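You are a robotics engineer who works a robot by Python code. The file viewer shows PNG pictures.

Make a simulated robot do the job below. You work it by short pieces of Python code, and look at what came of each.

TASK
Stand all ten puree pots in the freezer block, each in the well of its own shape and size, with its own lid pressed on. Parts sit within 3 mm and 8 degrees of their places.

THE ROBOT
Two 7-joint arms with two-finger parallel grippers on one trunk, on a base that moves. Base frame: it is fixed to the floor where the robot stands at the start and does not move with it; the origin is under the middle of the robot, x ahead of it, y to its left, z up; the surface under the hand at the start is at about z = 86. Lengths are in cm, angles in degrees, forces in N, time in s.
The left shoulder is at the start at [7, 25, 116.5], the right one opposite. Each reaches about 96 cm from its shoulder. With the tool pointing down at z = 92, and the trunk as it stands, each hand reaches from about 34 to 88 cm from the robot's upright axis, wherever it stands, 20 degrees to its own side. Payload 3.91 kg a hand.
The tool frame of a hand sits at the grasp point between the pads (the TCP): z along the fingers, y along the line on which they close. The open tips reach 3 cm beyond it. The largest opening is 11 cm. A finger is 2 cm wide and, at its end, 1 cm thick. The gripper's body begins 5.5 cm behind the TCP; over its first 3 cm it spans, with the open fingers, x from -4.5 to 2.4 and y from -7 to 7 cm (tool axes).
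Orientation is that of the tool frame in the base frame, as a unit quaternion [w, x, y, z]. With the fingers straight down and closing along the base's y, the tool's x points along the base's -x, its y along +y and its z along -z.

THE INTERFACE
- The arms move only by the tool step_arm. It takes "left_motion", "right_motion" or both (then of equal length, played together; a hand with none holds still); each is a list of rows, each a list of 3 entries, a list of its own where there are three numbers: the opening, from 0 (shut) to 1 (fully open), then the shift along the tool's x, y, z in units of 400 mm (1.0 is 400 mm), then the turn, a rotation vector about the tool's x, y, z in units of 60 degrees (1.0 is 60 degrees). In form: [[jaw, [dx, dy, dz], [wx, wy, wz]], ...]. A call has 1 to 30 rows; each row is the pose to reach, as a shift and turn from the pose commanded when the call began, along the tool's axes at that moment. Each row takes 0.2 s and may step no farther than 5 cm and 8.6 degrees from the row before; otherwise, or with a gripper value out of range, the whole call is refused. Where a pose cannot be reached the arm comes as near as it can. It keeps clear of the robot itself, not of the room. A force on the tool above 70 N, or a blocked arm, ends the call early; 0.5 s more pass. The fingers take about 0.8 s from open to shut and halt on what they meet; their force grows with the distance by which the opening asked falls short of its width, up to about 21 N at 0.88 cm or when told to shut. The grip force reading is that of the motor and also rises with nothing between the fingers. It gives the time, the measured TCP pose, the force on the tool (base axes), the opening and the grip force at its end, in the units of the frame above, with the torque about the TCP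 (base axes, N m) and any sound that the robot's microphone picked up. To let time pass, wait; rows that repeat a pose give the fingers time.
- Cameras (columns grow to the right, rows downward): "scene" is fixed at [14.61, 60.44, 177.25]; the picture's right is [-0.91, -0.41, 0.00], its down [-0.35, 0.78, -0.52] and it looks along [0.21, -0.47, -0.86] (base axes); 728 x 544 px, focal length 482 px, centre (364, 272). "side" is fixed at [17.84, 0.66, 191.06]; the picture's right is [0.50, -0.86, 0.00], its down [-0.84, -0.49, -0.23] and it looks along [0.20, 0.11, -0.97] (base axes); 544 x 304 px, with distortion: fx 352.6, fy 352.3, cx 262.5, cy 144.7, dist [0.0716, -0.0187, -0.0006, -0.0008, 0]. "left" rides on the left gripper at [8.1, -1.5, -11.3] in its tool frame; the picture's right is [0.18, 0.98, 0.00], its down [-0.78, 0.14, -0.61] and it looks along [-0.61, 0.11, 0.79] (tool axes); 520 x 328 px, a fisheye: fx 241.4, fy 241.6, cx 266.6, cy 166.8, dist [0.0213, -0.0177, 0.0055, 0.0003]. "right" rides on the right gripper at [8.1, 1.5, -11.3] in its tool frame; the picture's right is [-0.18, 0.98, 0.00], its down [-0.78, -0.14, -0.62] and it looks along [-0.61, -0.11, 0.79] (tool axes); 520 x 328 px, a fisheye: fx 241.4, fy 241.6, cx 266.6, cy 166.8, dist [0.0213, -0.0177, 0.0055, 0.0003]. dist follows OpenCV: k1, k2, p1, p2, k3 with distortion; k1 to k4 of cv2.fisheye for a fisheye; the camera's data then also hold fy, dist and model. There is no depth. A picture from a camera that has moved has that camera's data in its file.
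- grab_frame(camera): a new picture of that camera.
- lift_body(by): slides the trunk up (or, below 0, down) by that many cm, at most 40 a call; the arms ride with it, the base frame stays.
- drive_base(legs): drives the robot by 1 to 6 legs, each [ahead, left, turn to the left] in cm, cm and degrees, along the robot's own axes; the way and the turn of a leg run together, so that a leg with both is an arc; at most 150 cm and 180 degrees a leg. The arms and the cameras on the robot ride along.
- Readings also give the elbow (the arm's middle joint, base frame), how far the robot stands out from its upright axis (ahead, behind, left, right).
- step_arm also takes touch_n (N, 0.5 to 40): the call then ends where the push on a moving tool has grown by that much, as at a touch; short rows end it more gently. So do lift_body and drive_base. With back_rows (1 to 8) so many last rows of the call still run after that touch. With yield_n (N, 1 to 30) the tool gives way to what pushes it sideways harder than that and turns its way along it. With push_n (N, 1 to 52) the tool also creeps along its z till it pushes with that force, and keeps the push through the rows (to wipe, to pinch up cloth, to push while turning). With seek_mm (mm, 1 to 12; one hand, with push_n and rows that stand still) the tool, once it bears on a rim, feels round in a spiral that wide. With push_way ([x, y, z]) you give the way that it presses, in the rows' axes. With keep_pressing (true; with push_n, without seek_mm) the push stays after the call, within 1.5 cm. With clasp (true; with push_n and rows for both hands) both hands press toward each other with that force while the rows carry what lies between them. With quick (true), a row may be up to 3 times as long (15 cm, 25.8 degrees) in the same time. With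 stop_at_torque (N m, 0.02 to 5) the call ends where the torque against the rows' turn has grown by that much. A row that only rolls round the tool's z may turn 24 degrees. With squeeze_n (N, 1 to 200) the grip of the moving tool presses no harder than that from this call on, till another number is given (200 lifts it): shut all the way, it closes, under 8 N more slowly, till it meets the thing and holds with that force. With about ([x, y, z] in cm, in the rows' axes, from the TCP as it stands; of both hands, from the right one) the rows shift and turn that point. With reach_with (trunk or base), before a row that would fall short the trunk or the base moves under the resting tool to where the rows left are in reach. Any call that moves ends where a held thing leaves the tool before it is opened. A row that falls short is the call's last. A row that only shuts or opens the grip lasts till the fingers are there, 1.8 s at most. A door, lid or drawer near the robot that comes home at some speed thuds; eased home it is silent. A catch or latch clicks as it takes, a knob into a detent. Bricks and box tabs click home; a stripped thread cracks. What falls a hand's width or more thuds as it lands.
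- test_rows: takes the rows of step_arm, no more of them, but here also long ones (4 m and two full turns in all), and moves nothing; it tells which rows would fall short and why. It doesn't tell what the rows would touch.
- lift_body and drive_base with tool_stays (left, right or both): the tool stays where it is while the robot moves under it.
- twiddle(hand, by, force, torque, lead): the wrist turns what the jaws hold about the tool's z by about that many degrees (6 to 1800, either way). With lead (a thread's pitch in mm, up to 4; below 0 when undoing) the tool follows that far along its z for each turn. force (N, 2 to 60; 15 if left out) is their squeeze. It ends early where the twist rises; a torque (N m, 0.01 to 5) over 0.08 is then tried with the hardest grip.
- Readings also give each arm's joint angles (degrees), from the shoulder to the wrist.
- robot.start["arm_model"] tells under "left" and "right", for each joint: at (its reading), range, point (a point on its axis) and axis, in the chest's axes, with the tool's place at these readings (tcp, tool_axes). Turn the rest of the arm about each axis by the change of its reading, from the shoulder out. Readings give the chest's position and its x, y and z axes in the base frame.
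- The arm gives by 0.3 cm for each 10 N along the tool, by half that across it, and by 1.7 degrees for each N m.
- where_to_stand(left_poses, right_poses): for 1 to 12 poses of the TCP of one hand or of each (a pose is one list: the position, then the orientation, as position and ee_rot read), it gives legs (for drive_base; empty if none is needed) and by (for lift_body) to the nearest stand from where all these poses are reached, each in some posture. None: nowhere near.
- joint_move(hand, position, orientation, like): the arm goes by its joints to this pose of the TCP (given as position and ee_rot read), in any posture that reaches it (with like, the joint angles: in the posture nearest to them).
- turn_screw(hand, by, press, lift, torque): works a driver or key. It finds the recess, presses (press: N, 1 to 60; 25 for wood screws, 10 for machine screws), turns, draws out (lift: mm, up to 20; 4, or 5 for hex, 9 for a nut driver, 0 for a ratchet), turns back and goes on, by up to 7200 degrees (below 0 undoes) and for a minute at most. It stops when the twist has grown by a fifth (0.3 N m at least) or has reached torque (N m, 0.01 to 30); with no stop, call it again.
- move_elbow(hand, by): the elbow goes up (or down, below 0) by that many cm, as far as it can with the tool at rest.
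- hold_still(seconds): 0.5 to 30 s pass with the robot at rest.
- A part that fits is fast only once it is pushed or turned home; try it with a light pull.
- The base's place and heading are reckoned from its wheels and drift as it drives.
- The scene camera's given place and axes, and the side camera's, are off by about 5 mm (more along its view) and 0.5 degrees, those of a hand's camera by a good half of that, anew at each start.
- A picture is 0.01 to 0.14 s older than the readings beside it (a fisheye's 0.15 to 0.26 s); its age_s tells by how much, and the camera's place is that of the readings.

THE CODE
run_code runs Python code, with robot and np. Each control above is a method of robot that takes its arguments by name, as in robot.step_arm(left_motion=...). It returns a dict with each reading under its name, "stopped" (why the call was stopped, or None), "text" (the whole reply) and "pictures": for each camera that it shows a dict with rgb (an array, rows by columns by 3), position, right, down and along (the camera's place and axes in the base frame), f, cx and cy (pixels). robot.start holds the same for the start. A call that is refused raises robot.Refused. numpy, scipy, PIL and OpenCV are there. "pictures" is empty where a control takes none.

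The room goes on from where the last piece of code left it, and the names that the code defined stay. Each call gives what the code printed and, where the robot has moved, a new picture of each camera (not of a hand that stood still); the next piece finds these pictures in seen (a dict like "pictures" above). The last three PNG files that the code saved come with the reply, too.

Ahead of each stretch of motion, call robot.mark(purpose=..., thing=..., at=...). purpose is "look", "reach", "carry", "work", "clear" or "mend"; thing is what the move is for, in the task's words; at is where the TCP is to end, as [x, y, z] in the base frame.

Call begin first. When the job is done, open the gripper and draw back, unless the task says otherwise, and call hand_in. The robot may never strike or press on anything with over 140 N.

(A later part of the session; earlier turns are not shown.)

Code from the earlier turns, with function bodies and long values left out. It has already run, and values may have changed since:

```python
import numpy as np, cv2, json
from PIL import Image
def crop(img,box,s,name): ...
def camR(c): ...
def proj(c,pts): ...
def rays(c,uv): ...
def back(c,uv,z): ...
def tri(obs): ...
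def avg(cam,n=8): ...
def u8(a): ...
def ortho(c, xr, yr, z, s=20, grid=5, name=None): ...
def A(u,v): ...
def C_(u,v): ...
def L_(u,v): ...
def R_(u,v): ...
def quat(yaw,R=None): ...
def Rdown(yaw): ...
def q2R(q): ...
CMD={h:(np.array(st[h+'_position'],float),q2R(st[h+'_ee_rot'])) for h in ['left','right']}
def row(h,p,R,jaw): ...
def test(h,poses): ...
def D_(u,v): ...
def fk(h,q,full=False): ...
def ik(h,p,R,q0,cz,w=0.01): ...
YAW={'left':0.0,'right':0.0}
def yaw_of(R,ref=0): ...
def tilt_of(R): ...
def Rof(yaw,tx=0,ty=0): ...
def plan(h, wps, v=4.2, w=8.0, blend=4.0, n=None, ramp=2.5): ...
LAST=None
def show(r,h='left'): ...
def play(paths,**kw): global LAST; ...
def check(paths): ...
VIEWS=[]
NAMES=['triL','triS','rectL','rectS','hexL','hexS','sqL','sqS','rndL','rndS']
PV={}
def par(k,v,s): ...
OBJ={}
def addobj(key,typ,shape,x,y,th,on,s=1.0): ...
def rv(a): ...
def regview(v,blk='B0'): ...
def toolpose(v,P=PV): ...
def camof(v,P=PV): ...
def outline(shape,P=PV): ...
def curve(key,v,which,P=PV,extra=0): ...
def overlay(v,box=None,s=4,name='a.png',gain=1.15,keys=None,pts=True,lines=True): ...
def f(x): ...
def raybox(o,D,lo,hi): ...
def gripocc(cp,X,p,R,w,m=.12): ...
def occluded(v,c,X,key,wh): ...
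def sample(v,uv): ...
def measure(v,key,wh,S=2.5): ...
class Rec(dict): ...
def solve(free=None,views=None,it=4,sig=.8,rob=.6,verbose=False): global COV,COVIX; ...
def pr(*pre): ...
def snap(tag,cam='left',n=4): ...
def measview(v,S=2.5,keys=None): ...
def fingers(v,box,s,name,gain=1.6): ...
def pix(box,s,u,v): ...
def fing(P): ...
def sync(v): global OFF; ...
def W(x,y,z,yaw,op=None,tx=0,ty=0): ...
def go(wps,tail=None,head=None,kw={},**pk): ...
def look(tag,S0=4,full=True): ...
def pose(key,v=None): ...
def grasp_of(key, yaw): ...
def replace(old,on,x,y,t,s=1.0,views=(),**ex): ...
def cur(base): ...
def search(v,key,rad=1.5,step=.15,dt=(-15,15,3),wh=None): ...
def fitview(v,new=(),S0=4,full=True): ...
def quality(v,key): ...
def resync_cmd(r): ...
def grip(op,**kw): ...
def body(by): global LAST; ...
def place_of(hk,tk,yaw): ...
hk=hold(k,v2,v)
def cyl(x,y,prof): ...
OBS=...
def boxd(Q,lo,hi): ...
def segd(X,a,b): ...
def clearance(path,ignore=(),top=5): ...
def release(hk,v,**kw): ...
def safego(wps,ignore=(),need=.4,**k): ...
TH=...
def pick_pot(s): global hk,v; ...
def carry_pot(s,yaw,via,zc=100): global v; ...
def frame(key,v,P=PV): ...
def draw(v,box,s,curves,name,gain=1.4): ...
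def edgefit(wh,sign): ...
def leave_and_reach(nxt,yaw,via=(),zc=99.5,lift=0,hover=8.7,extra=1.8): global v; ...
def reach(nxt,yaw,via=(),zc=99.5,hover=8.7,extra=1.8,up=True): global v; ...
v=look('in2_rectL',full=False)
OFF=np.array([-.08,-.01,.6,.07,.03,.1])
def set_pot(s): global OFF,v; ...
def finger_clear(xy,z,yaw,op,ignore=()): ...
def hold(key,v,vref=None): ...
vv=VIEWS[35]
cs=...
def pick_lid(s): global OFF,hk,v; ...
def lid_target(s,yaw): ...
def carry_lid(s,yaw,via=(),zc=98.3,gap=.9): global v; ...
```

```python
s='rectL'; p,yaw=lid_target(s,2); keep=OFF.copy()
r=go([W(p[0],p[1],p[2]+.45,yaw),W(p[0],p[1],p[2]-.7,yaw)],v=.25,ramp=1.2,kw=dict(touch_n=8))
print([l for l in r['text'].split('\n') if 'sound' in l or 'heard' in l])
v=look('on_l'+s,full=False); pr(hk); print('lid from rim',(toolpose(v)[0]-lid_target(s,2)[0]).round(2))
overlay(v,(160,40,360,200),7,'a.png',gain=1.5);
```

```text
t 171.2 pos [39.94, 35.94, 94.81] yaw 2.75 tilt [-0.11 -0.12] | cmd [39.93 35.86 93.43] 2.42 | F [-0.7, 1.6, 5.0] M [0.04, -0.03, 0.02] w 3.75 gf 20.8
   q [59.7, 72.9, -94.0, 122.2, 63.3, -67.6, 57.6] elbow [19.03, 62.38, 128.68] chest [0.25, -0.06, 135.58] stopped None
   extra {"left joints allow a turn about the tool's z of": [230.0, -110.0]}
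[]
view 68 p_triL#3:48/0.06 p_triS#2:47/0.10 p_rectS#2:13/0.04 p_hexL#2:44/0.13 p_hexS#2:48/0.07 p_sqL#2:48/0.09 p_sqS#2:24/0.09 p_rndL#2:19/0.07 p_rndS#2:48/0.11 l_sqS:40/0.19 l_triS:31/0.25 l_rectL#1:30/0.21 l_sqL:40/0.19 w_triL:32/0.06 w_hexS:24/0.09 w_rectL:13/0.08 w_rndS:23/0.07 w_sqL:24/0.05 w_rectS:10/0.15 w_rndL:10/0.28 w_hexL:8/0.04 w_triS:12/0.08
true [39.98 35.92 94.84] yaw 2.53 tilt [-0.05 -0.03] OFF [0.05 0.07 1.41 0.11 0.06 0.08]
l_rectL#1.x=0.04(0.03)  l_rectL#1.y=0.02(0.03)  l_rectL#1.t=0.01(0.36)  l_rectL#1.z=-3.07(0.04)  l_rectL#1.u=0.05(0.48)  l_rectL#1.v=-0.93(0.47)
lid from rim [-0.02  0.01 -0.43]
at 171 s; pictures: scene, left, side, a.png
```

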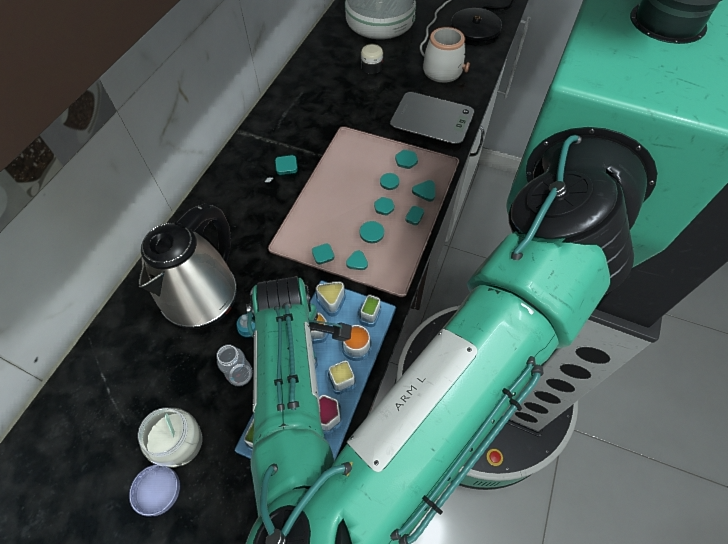

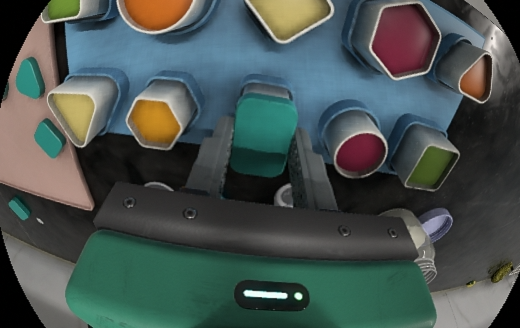

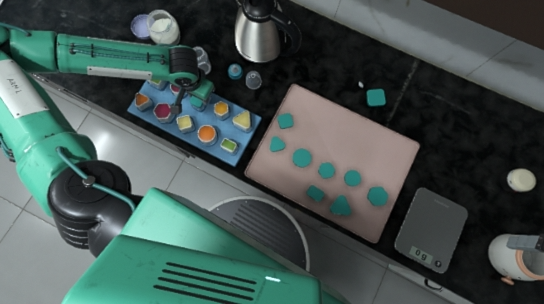

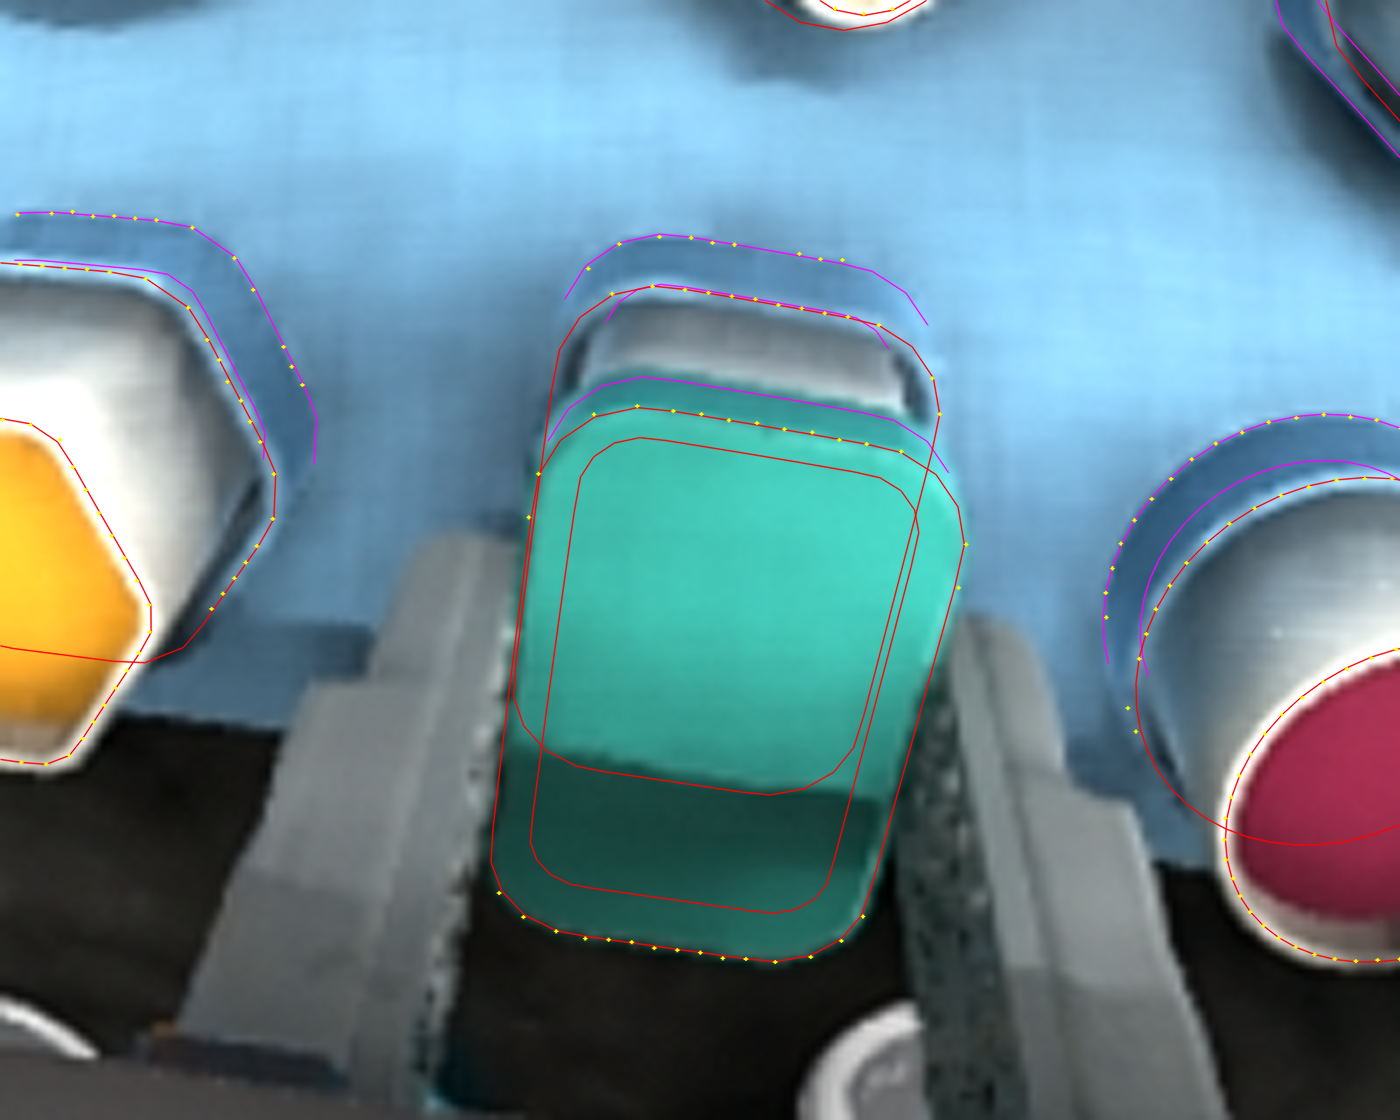

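```python
def dz(d,**k):
    p0,R0=CMD['left']; return go([[p0[0],p0[1],p0[2]+d,YAW['left'],None,*tilt_of(R0)]],**k)
robot.mark(purpose='work',thing='large oblong lid',at=[p[0],p[1],p[2]-.7])
r=dz(-.7,v=.2,ramp=1,kw=dict(touch_n=25))
print(r['text'])
v=look('press_l'+s,full=False); pr(hk); print('lid from rim',(toolpose(v)[0]-lid_target(s,2)[0]).round(2))
overlay(v,(160,40,360,200),7,'a.png',gain=1.5);
```

```text
t 172.4 pos [40.04, 35.86, 94.64] yaw 2.41 tilt [ 0.12 -0.34] | cmd [39.93 35.86 92.73] 2.42 | F [0.0, 0.9, 19.3] M [0.05, 0.04, -0.03] w 3.75 gf 21.2
   q [59.5, 72.8, -94.0, 121.8, 63.2, -67.2, 57.3] elbow [18.71, 62.66, 128.77] chest [0.16, -0.16, 135.69] stopped None
   extra {"left joints allow a turn about the tool's z of": [230.0, -110.0], 'heard': 'snap'}
time_s: 172.4
left_position: [40.04, 35.86, 94.64]
left_ee_rot: [0.003, -0.021, 1.0, 0.001]
left_ft_force: [0.0, 0.9, 19.3]
left_torque: [0.05, 0.04, -0.03]
left_grip_width: 3.75
left_finger_force: 21.2
left_joint angles: [59.5, 72.8, -94.0, 121.8, 63.2, -67.2, 57.3]
left_elbow: [18.71, 62.66, 128.77]
right_position: [36.71, -43.4, 130.11]
right_ee_rot: [-0.001, -0.001, 1.0, 0.0]
right_ft_force: [-0.4, 0.1, 0.7]
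right_torque: [0.0, -0.01, -0.02]
right_grip_width: 11.02
right_finger_force: 0.1
right_joint angles: [105.0, 89.1, -80.5, 128.3, -74.0, 108.9, -138.1]
right_elbow: [9.52, -64.87, 136.69]
left joints allow a turn about the tool's z of: [230.0, -110.0]
trunk travel left (down, up): [-79.2, 14.8]
robot x, y, heading: [0.05, 0.19, -0.2]
stands out: [45.4, 29.0, 69.9, 72.4]
chest position: [0.16, -0.16, 135.69]
chest axes: [[1.0, 0.0, -0.0009], [0.0, 1.0, 0.0012], [0.0009, -0.0012, 1.0]]
heard: snap
view 69 p_triL#3:48/0.06 p_triS#2:47/0.07 p_rectS#2:13/0.03 p_hexL#2:45/0.10 p_hexS#2:48/0.10 p_sqL#2:48/0.07 p_sqS#2:24/0.06 p_rndL#2:19/0.08 p_rndS#2:48/0.11 l_sqS:40/0.17 l_triS:30/0.21 l_rectL#1:31/0.20 l_sqL:40/0.11 w_triL:32/0.09 w_hexS:24/0.10 w_rectL:14/0.08 w_rndS:24/0.07 w_sqL:24/0.11 w_rectS:10/0.15 w_rndL:10/0.22 w_hexL:8/0.08 w_triS:15/0.11
true [40.   35.87 94.65] yaw 2.50 tilt [ 0.05 -0.21] OFF [ 0.06  0.02  1.92  0.08  0.16 -0.1 ]
l_rectL#1.x=0.05(0.03)  l_rectL#1.y=0.04(0.03)  l_rectL#1.t=-0.01(0.36)  l_rectL#1.z=-3.08(0.04)  l_rectL#1.u=0.01(0.48)  l_rectL#1.v=-0.91(0.48)
lid from rim [-0.01 -0.03 -0.63]
at 172 s; pictures: scene, side, a.png
```

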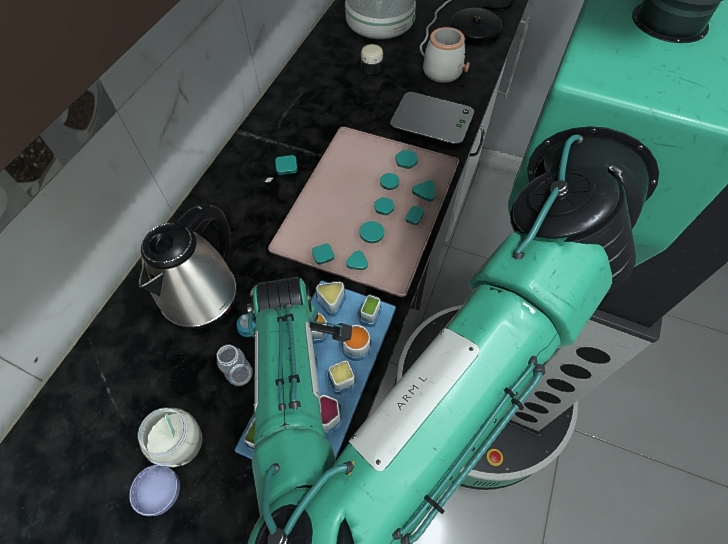

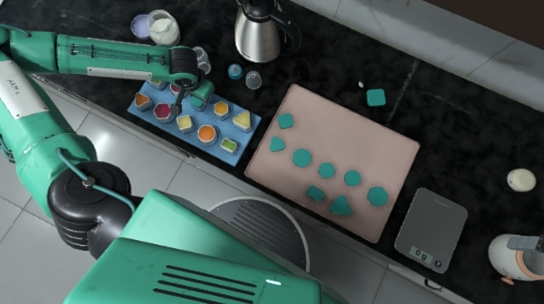

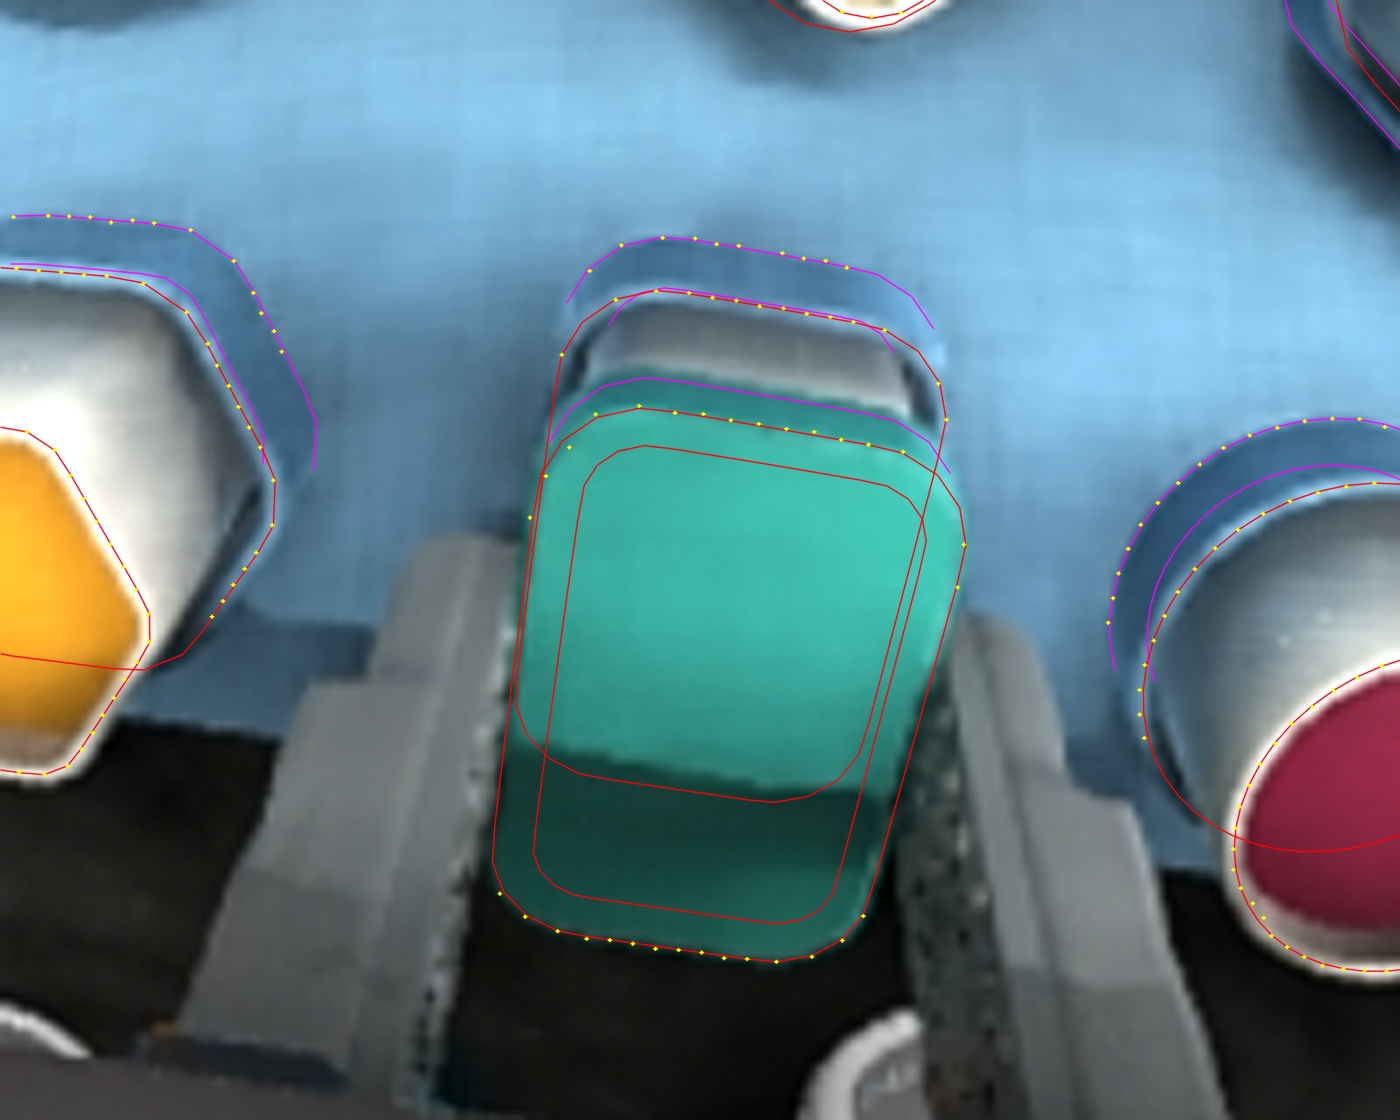

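```python
OFF=keep.copy(); seat=toolpose(v)[0]
r=go([W(p[0],p[1],seat[2]+.5,yaw)],v=.8,ramp=1,tail=[None]*4)
v=look('pull_l'+s,full=False); pr(hk); print('lid from rim',(toolpose(v)[0]-lid_target(s,2)[0]).round(2))
overlay(v,(160,40,360,200),7,'a.png',gain=1.5,lines=False,pts=False);
```

```text
t 174.5 pos [39.89, 35.87, 95.14] yaw 2.64 tilt [ 0.01 -0.23] | cmd [39.93 35.86 94.  ] 2.42 | F [2.6, 0.0, -1.2] M [-0.03, -0.2, 0.01] w 3.75 gf 21.1
   q [59.7, 73.4, -93.6, 122.8, 63.4, -67.8, 57.5] elbow [18.32, 62.87, 129.03] chest [0.26, -0.0, 135.72] stopped None
   extra {'left_mean force': [1.09, -0.15, -0.6], 'right_mean force': [0.01, -0.01, 0.05], "left joints allow a turn about the tool's z of": [230.0, -110.0]}
view 70 p_triL#3:48/0.06 p_triS#2:47/0.14 p_rectS#2:14/0.05 p_hexL#2:45/0.13 p_hexS#2:48/0.06 p_sqL#2:48/0.08 p_sqS#2:24/0.08 p_rndL#2:21/0.07 p_rndS#2:48/0.09 l_sqS:40/0.18 l_triS:32/0.23 l_rectL#1:31/0.20 l_sqL:40/0.15 w_triL:32/0.06 w_hexS:24/0.10 w_rectL:15/0.13 w_rndS:23/0.08 w_sqL:22/0.09 w_rectS:10/0.17 w_rndL:10/0.26 w_hexL:9/0.15 w_triS:15/0.19
true [39.92 35.93 95.1 ] yaw 2.54 tilt [-0.06 -0.13] OFF [-0.01  0.07  1.1   0.12  0.05 -0.02]
l_rectL#1.x=0.05(0.03)  l_rectL#1.y=0.03(0.03)  l_rectL#1.t=0.00(0.36)  l_rectL#1.z=-3.07(0.04)  l_rectL#1.u=0.03(0.48)  l_rectL#1.v=-0.89(0.48)
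lid from rim [-0.08  0.02 -0.17]
at 175 s; pictures: scene, left, side, a.png
```

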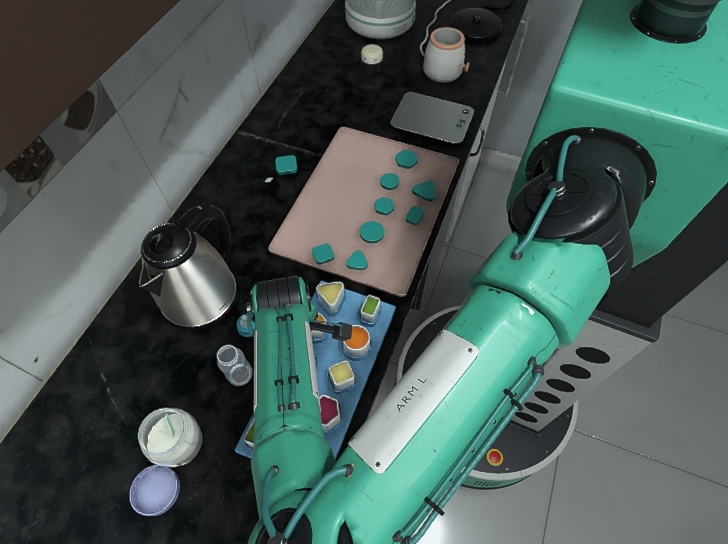

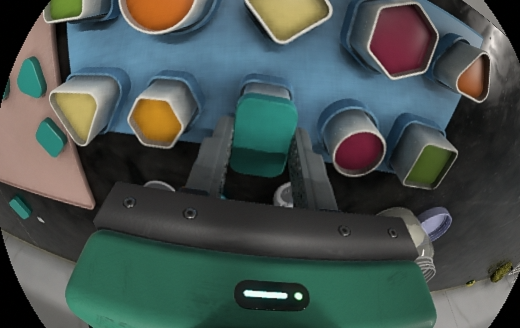

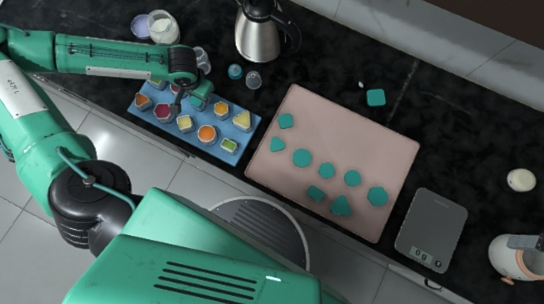

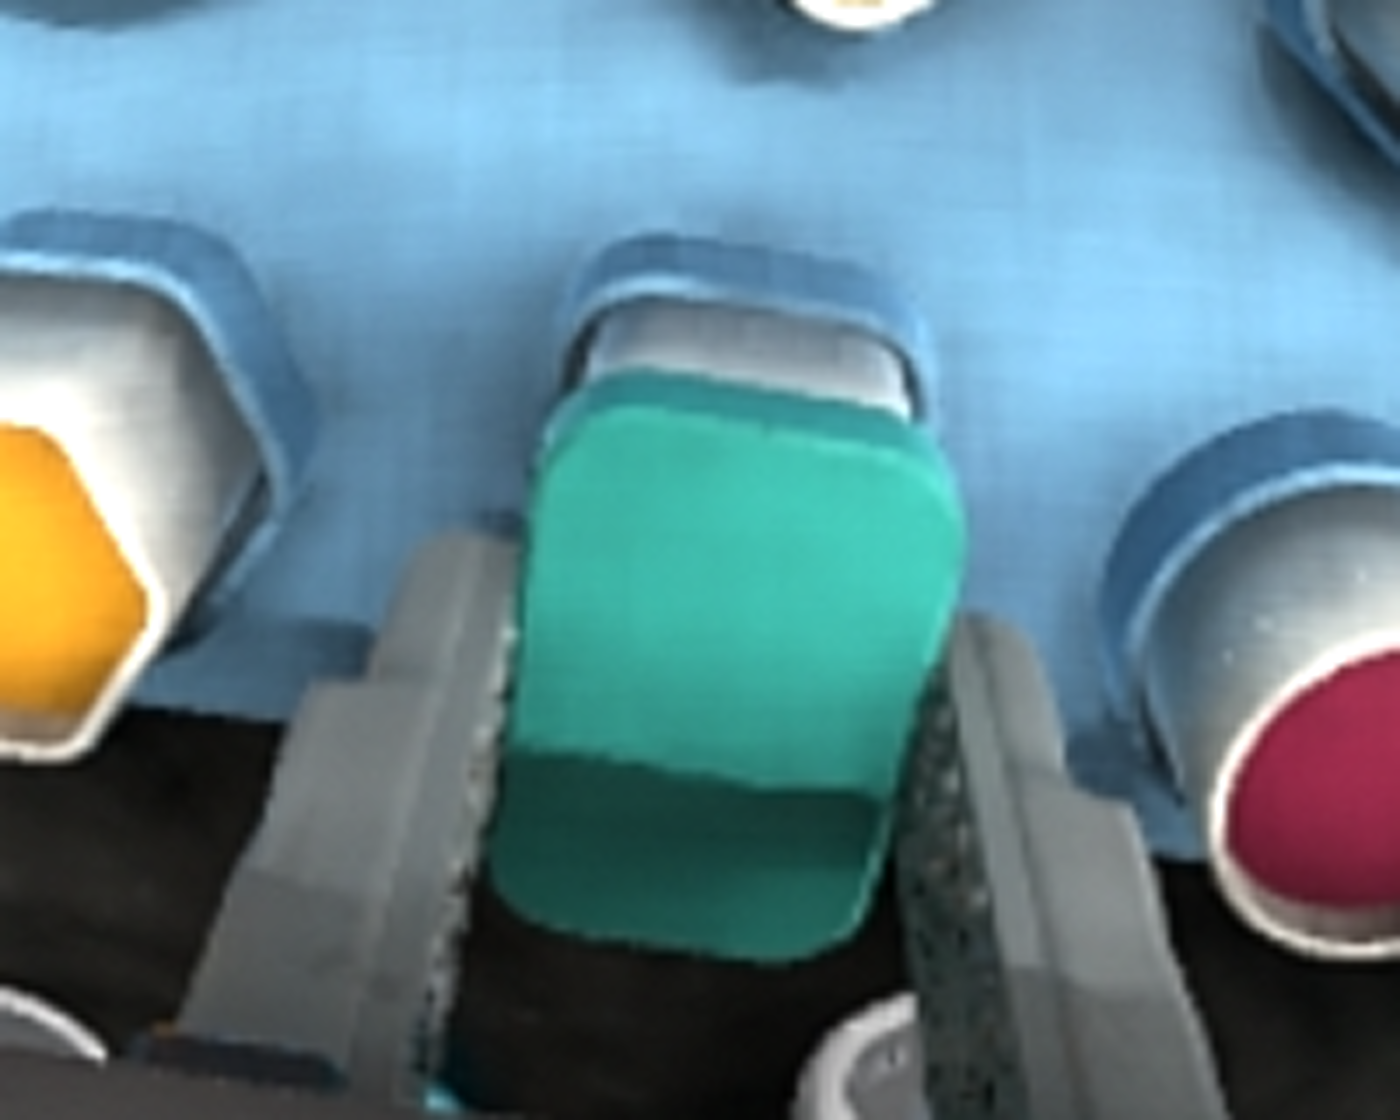

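```python
r=go([W(p[0]+.04,p[1],seat[2]-.1,yaw)],v=.4,ramp=1)
v=look('down_l'+s,full=False); print('lid from rim',(toolpose(v)[0]-lid_target(s,2)[0]).round(2))
def cam2(vv): c=camof(vv); c['rgb']=vv['rgb']*1.2; return c
a=ortho(cam2(VIEWS[4]),(28,60),(4,18),86.9,35,grid=2); b=ortho(cam2(VIEWS[5]),(28,60),(-32,-18),86.9,35,grid=2); c_=ortho(cam2(VIEWS[15]),(28,60),(4,18),86.9,35,grid=2)
Image.fromarray(np.hstack([a,c_,b])).save('a.png')
```

```text
t 175.3 pos [39.85, 35.97, 94.71] yaw 2.64 tilt [ 0.12 -0.11] | cmd [40.06 35.83 93.45] 2.60 | F [1.0, 1.0, 0.8] M [0.02, -0.12, 0.01] w 3.75 gf 20.6
   q [59.3, 72.9, -93.7, 122.2, 63.1, -67.6, 57.6] elbow [18.58, 62.62, 128.49] chest [0.24, 0.01, 135.72] stopped None
   extra {"left joints allow a turn about the tool's z of": [230.0, -110.0]}
view 71 p_triL#3:48/0.05 p_triS#2:47/0.10 p_rectS#2:13/0.05 p_hexL#2:46/0.10 p_hexS#2:48/0.08 p_sqL#2:48/0.09 p_sqS#2:24/0.07 p_rndL#2:21/0.08 p_rndS#2:48/0.13 l_sqS:40/0.14 l_triS:31/0.20 l_rectL#1:30/0.21 l_sqL:40/0.19 w_triL:32/0.10 w_hexS:24/0.12 w_rectL:14/0.11 w_rndS:23/0.09 w_sqL:25/0.08 w_rectS:10/0.13 w_rndL:10/0.25 w_hexL:9/0.12 w_triS:12/0.19
true [39.92 35.93 94.81] yaw 2.54 tilt [-0.09 -0.14] OFF [-0.14  0.1   1.36 -0.07 -0.04 -0.16]
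lid from rim [-0.08  0.01 -0.46]
at 175 s; pictures: scene, left, side, a.png
```

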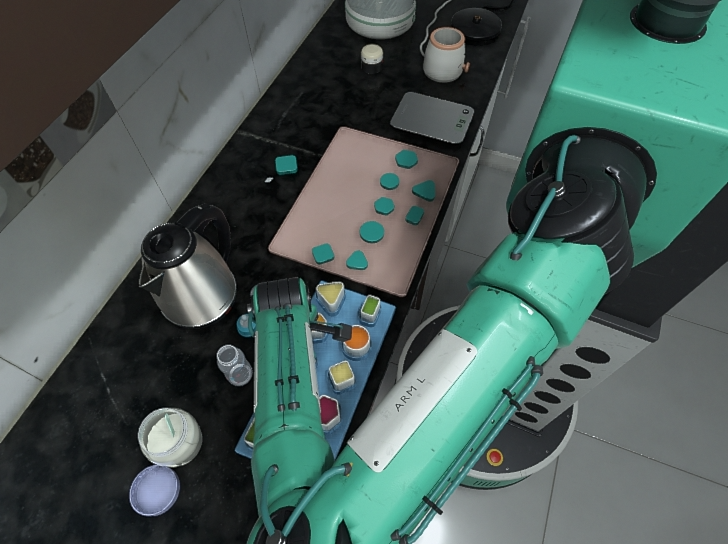

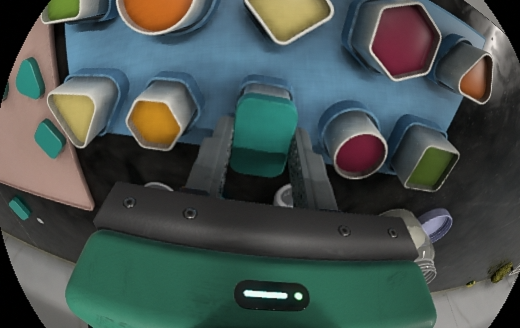

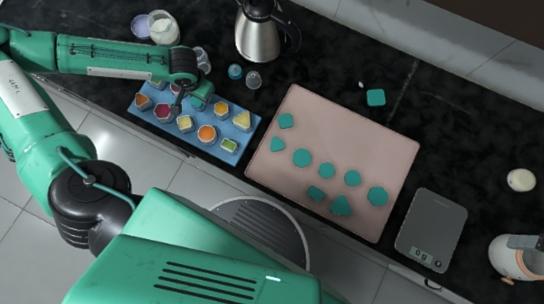

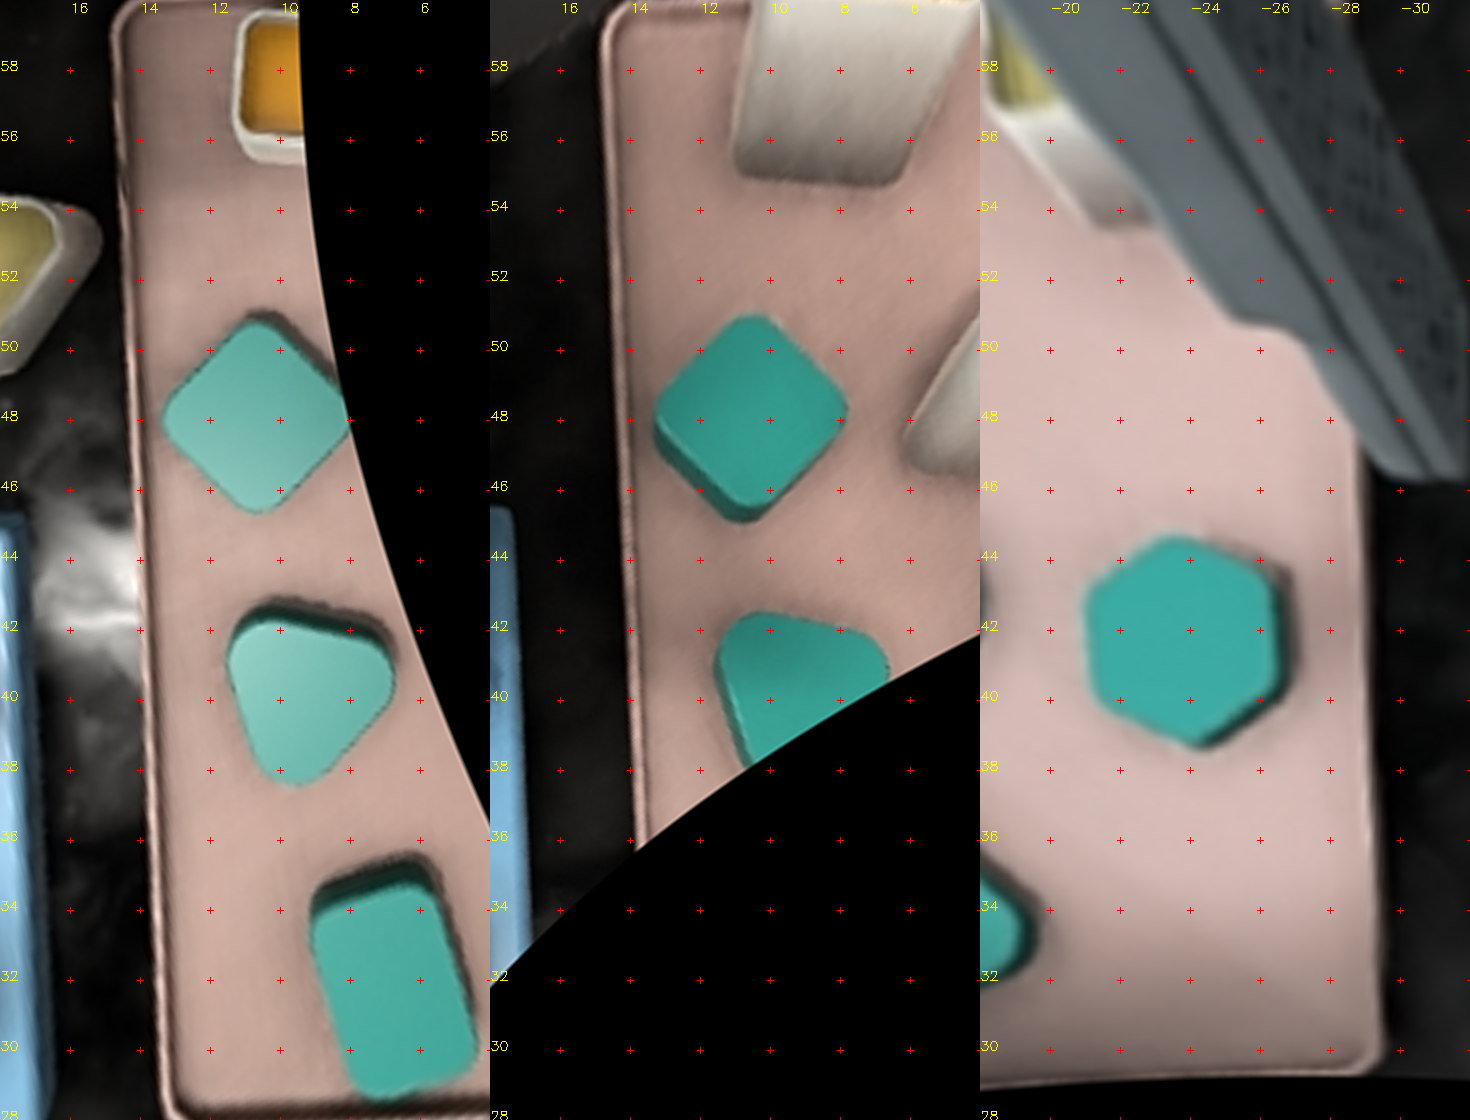

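```python
xs=np.arange(28,60,.3); ys=np.arange(-29,14,.3)
OBS['trayrim']=np.vstack([np.c_[xs,13.55+.047*(xs-40),np.full(len(xs),86.85)],np.c_[xs,-28.55+.047*(xs-41),np.full(len(xs),86.85)],np.c_[28.35-.045*(ys-5),ys,np.full(len(ys),86.85)]])
for nm,yws in[('l_triS',(17,-43)),('l_sqS',(-45,45)),('l_rndL',(-42,)),('l_hexS',(5,-55)),('l_rndS',(-42,-60)),('l_hexL',(5,-55)),('l_rectS',(-3,-93)),('l_triL',(-9,-69,51)),('l_sqL',(34,-56))]:
    for yw in yws:
        xy,z,yaw,wd=grasp_of(nm,yw); print(nm,round(yaw,1),round(wd,2),finger_clear(xy,z+3.1,yaw,wd+1.5,[nm]))
def leave_lid(nxt=None,yaw=0,via=(),extra=1.5):
    s=OBJ[hk]['shape']; p0=toolpose(v)[0]
    robot.mark(purpose='clear',thing=TH[s]+' lid',at=[p0[0],p0[1],98.5])
    grip(LAST['left_grip_width']+1.1); release(hk,v)
    if nxt: reach(nxt,yaw,via,98.5,5.5,extra)
OFF=keep.copy()
leave_lid('l_triS',-43)
pick_lid('triS')
carry_lid('triS',-27)
```

```text
l_triS 17.5 4.48 [(0.47, 'trayrim'), (1.28, 'l_rndL')]
l_triS -42.5 4.48 [(0.53, 'trayrim'), (1.78, 'l_sqS')]
l_sqS -44.8 4.35 [(0.0, 'trayrim'), (2.49, 'l_triS')]
l_sqS 45.2 4.35 [(0.0, 'trayrim'), (2.97, 'l_triS')]
l_rndL -42 5.66 [(2.48, 'l_hexS'), (2.66, 'l_triS')]
l_hexS 5.7 4.52 [(1.28, 'l_rndL'), (1.41, 'l_rndS')]
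l_hexS -54.3 4.52 [(2.18, 'l_rectS'), (3.05, 'l_rndL')]
l_rndS -42 4.77 [(2.26, 'l_hexL'), (3.07, 'l_hexS')]
l_rndS -60 4.77 [(2.08, 'l_triL'), (3.22, 'l_hexL')]
l_hexL 5.7 5.37 [(0.12, 'trayrim'), (1.73, 'l_rndS')]
l_hexL -54.3 5.37 [(1.37, 'trayrim'), (3.21, 'l_rndS')]
l_rectS -2.9 4.78 [(1.5, 'l_triL'), (2.9, 'trayrim')]
l_rectS -92.9 3.34 [(0.75, 'trayrim'), (1.73, 'l_hexS')]
l_triL -8.7 5.53 [(1.59, 'l_rectS'), (2.31, 'trayrim')]
l_triL -68.7 5.53 [(0.15, 'trayrim'), (1.65, 'l_rndS')]
l_triL 51.3 5.53 [(0.0, 'trayrim'), (2.61, 'l_rectS')]
l_sqL 33.9 5.17 [(11.08, 'wall'), (16.91, 'trayrim')]
l_sqL -56.1 5.17 [(10.29, 'wall'), (13.86, 'trayrim')]
t 175.9 pos [39.77, 35.88, 94.36] yaw 2.64 tilt [ 0.12 -0.11] | cmd [40.06 35.83 93.45] 2.60 | F [-1.0, -1.3, 0.1] M [0.02, -0.02, 0.0] w 4.87 gf 0.0
   q [59.1, 72.8, -93.7, 122.0, 63.0, -67.5, 57.6] elbow [18.62, 62.39, 128.22] chest [0.22, -0.0, 135.72] stopped None
   extra {'left_mean force': [0.16, -0.12, 0.63], 'right_mean force': [-0.07, -0.18, 0.26], "left joints allow a turn about the tool's z of": [230.0, -110.0]}
released at [-0.05  0.02  3.92] -0.0 deg from the well
clear: finger-l_rectL#2 0.9@2, finger-p_triL#3 1.0@8, finger-p_rectL#2 1.3@2, finger-p_hexS#2 1.8@6, finger-l_triS 1.9@11 | end q [ 61.  34. -99. 117.  57. -80.  45.] elbow [ 38.  46. 119.]
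t 179.2 pos [40.18, 9.55, 92.01] yaw -42.82 tilt [0.3  0.13] | cmd [40.37  9.43 90.76] -42.81 | F [0.3, 0.2, -0.8] M [-0.02, -0.03, 0.02] w 5.95 gf 0.0
   q [61.6, 33.9, -99.5, 116.6, 56.9, -79.3, 45.2] elbow [37.23, 45.6, 119.19] chest [0.29, -0.16, 135.62] stopped None
   extra {"left joints allow a turn about the tool's z of": [240.0, -170.0]}
view 72 p_triL#3:48/0.05 l_sqS:9/0.84 l_triS:46/0.15 l_rndL:13/0.30 l_rectS:30/0.11 l_triL:19/0.14 w_triL:21/0.06 w_hexS:7/0.12
true [40.2   9.44 91.89] yaw -42.75 tilt [0.23 0.11] OFF [-0.17  0.01  1.13  0.06  0.34  0.22]
(42, 0.15196452198888882) (array([40.45417625,  9.49017007]), np.float64(86.39053256063103), np.float64(-42.44432918097844), np.float64(4.486596450976269))
[(0.53, 'trayrim'), (1.78, 'l_sqS')]
t 180.9 pos [40.51, 9.47, 89.47] yaw -42.92 tilt [-0.15 -0.06] | cmd [40.62  9.48 88.36] -42.51 | F [-0.5, -0.4, -0.2] M [-0.02, -0.02, 0.01] w 5.95 gf 0.0
   q [59.6, 33.4, -100.3, 113.8, 54.8, -76.9, 44.1] elbow [36.5, 45.36, 117.92] chest [0.29, -0.16, 135.62] stopped None
   extra {"left joints allow a turn about the tool's z of": [240.0, -200.0]}
view 73 p_triL#3:43/0.07 l_sqS:5/0.56 l_triS:47/0.20 l_rndL:6/0.38 l_rectS:26/0.28 l_triL:21/0.10 w_triL:21/0.09
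true [40.56  9.52 89.66] yaw -42.78 tilt [-0.17 -0.1 ] OFF [-0.06  0.04  1.3  -0.28  0.17  0.12]
t 181.8 pos [40.59, 9.64, 89.46] yaw -42.45 tilt [-0.51 -0.05] | cmd [40.62  9.48 88.36] -42.51 | F [-0.6, 0.0, -0.4] M [-0.03, -0.03, -0.05] w 4.46 gf 20.6
   q [59.4, 33.6, -100.1, 113.9, 54.6, -76.7, 44.3] elbow [36.37, 45.68, 118.06] chest [0.29, -0.15, 135.62] stopped None
   extra {'left_mean force': [0.29, -0.23, 0.23], 'right_mean force': [-0.02, 0.12, 0.05], "left joints allow a turn about the tool's z of": [240.0, -200.0]}
width expected 4.49
view 74 p_triL#3:42/0.07 l_sqS:5/0.48 l_triS#1:31/0.15 l_rndL:9/0.22 l_rectS:27/0.24 l_triL:21/0.20 w_triL:22/0.09
true [40.57  9.53 89.46] yaw -42.39 tilt [-0.39 -0.12] OFF [-0.06  0.06  1.1   0.12 -0.05  0.1 ]
l_triS#1.x=0.13(0.03)  l_triS#1.y=-0.25(0.03)  l_triS#1.t=149.96(0.37)  l_triS#1.z=-3.25(0.04)  l_triS#1.u=0.02(0.48)  l_triS#1.v=-0.52(0.69)
[(1.49, 'p_hexL#2'), (2.44, 'w_hexL')]
clear: held-p_triS#2 0.9@15, finger-p_triS#2 1.2@15, finger-trayrim 1.9@2, held-trayrim 2.2@2, finger-p_hexL#2 2.3@15 | end q [  62.   98. -101.  124.   69.  -56.    4.] elbow [  4.  65. 137.]
t 185.9 pos [30.85, 50.45, 96.33] yaw -27.77 tilt [ 0.11 -0.03] | cmd [30.86 50.49 95.24] -27.74 | F [-0.2, -0.8, -0.5] M [0.01, 0.01, 0.0] w 4.46 gf 20.9
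   q [58.8, 97.2, -98.5, 123.4, 68.8, -55.6, 4.8] elbow [4.25, 64.83, 136.96] chest [0.21, -0.08, 135.67] stopped None
   extra {"left joints allow a turn about the tool's z of": [170.0, -160.0]}
view 75 p_rectS#2:14/0.15 p_hexL#2:28/0.10 p_sqL#2:7/0.19 p_sqS#2:18/0.16 l_triS#1:27/0.26 l_hexL:23/0.49 l_rectS:48/0.15 l_triL:16/0.06 w_rndS:7/0.08 w_sqL:9/0.08 w_rectS:5/0.09 w_rndL:14/0.17 w_sqS:9/0.16 w_hexL:13/0.05 w_triS:13/0.18
true [30.84 50.52 96.38] yaw -27.77 tilt [0.15 0.03] OFF [-0.02  0.03  1.14 -0.03  0.1   0.13]
l_triS#1.x=0.11(0.03)  l_triS#1.y=-0.29(0.03)  l_triS#1.t=149.96(0.36)  l_triS#1.z=-3.24(0.04)  l_triS#1.u=0.02(0.46)  l_triS#1.v=-0.94(0.59)
to go [ 0.01  0.05 -0.97] yaw -27.62
at 186 s; pictures: scene, left, side, b.png, a.png
```

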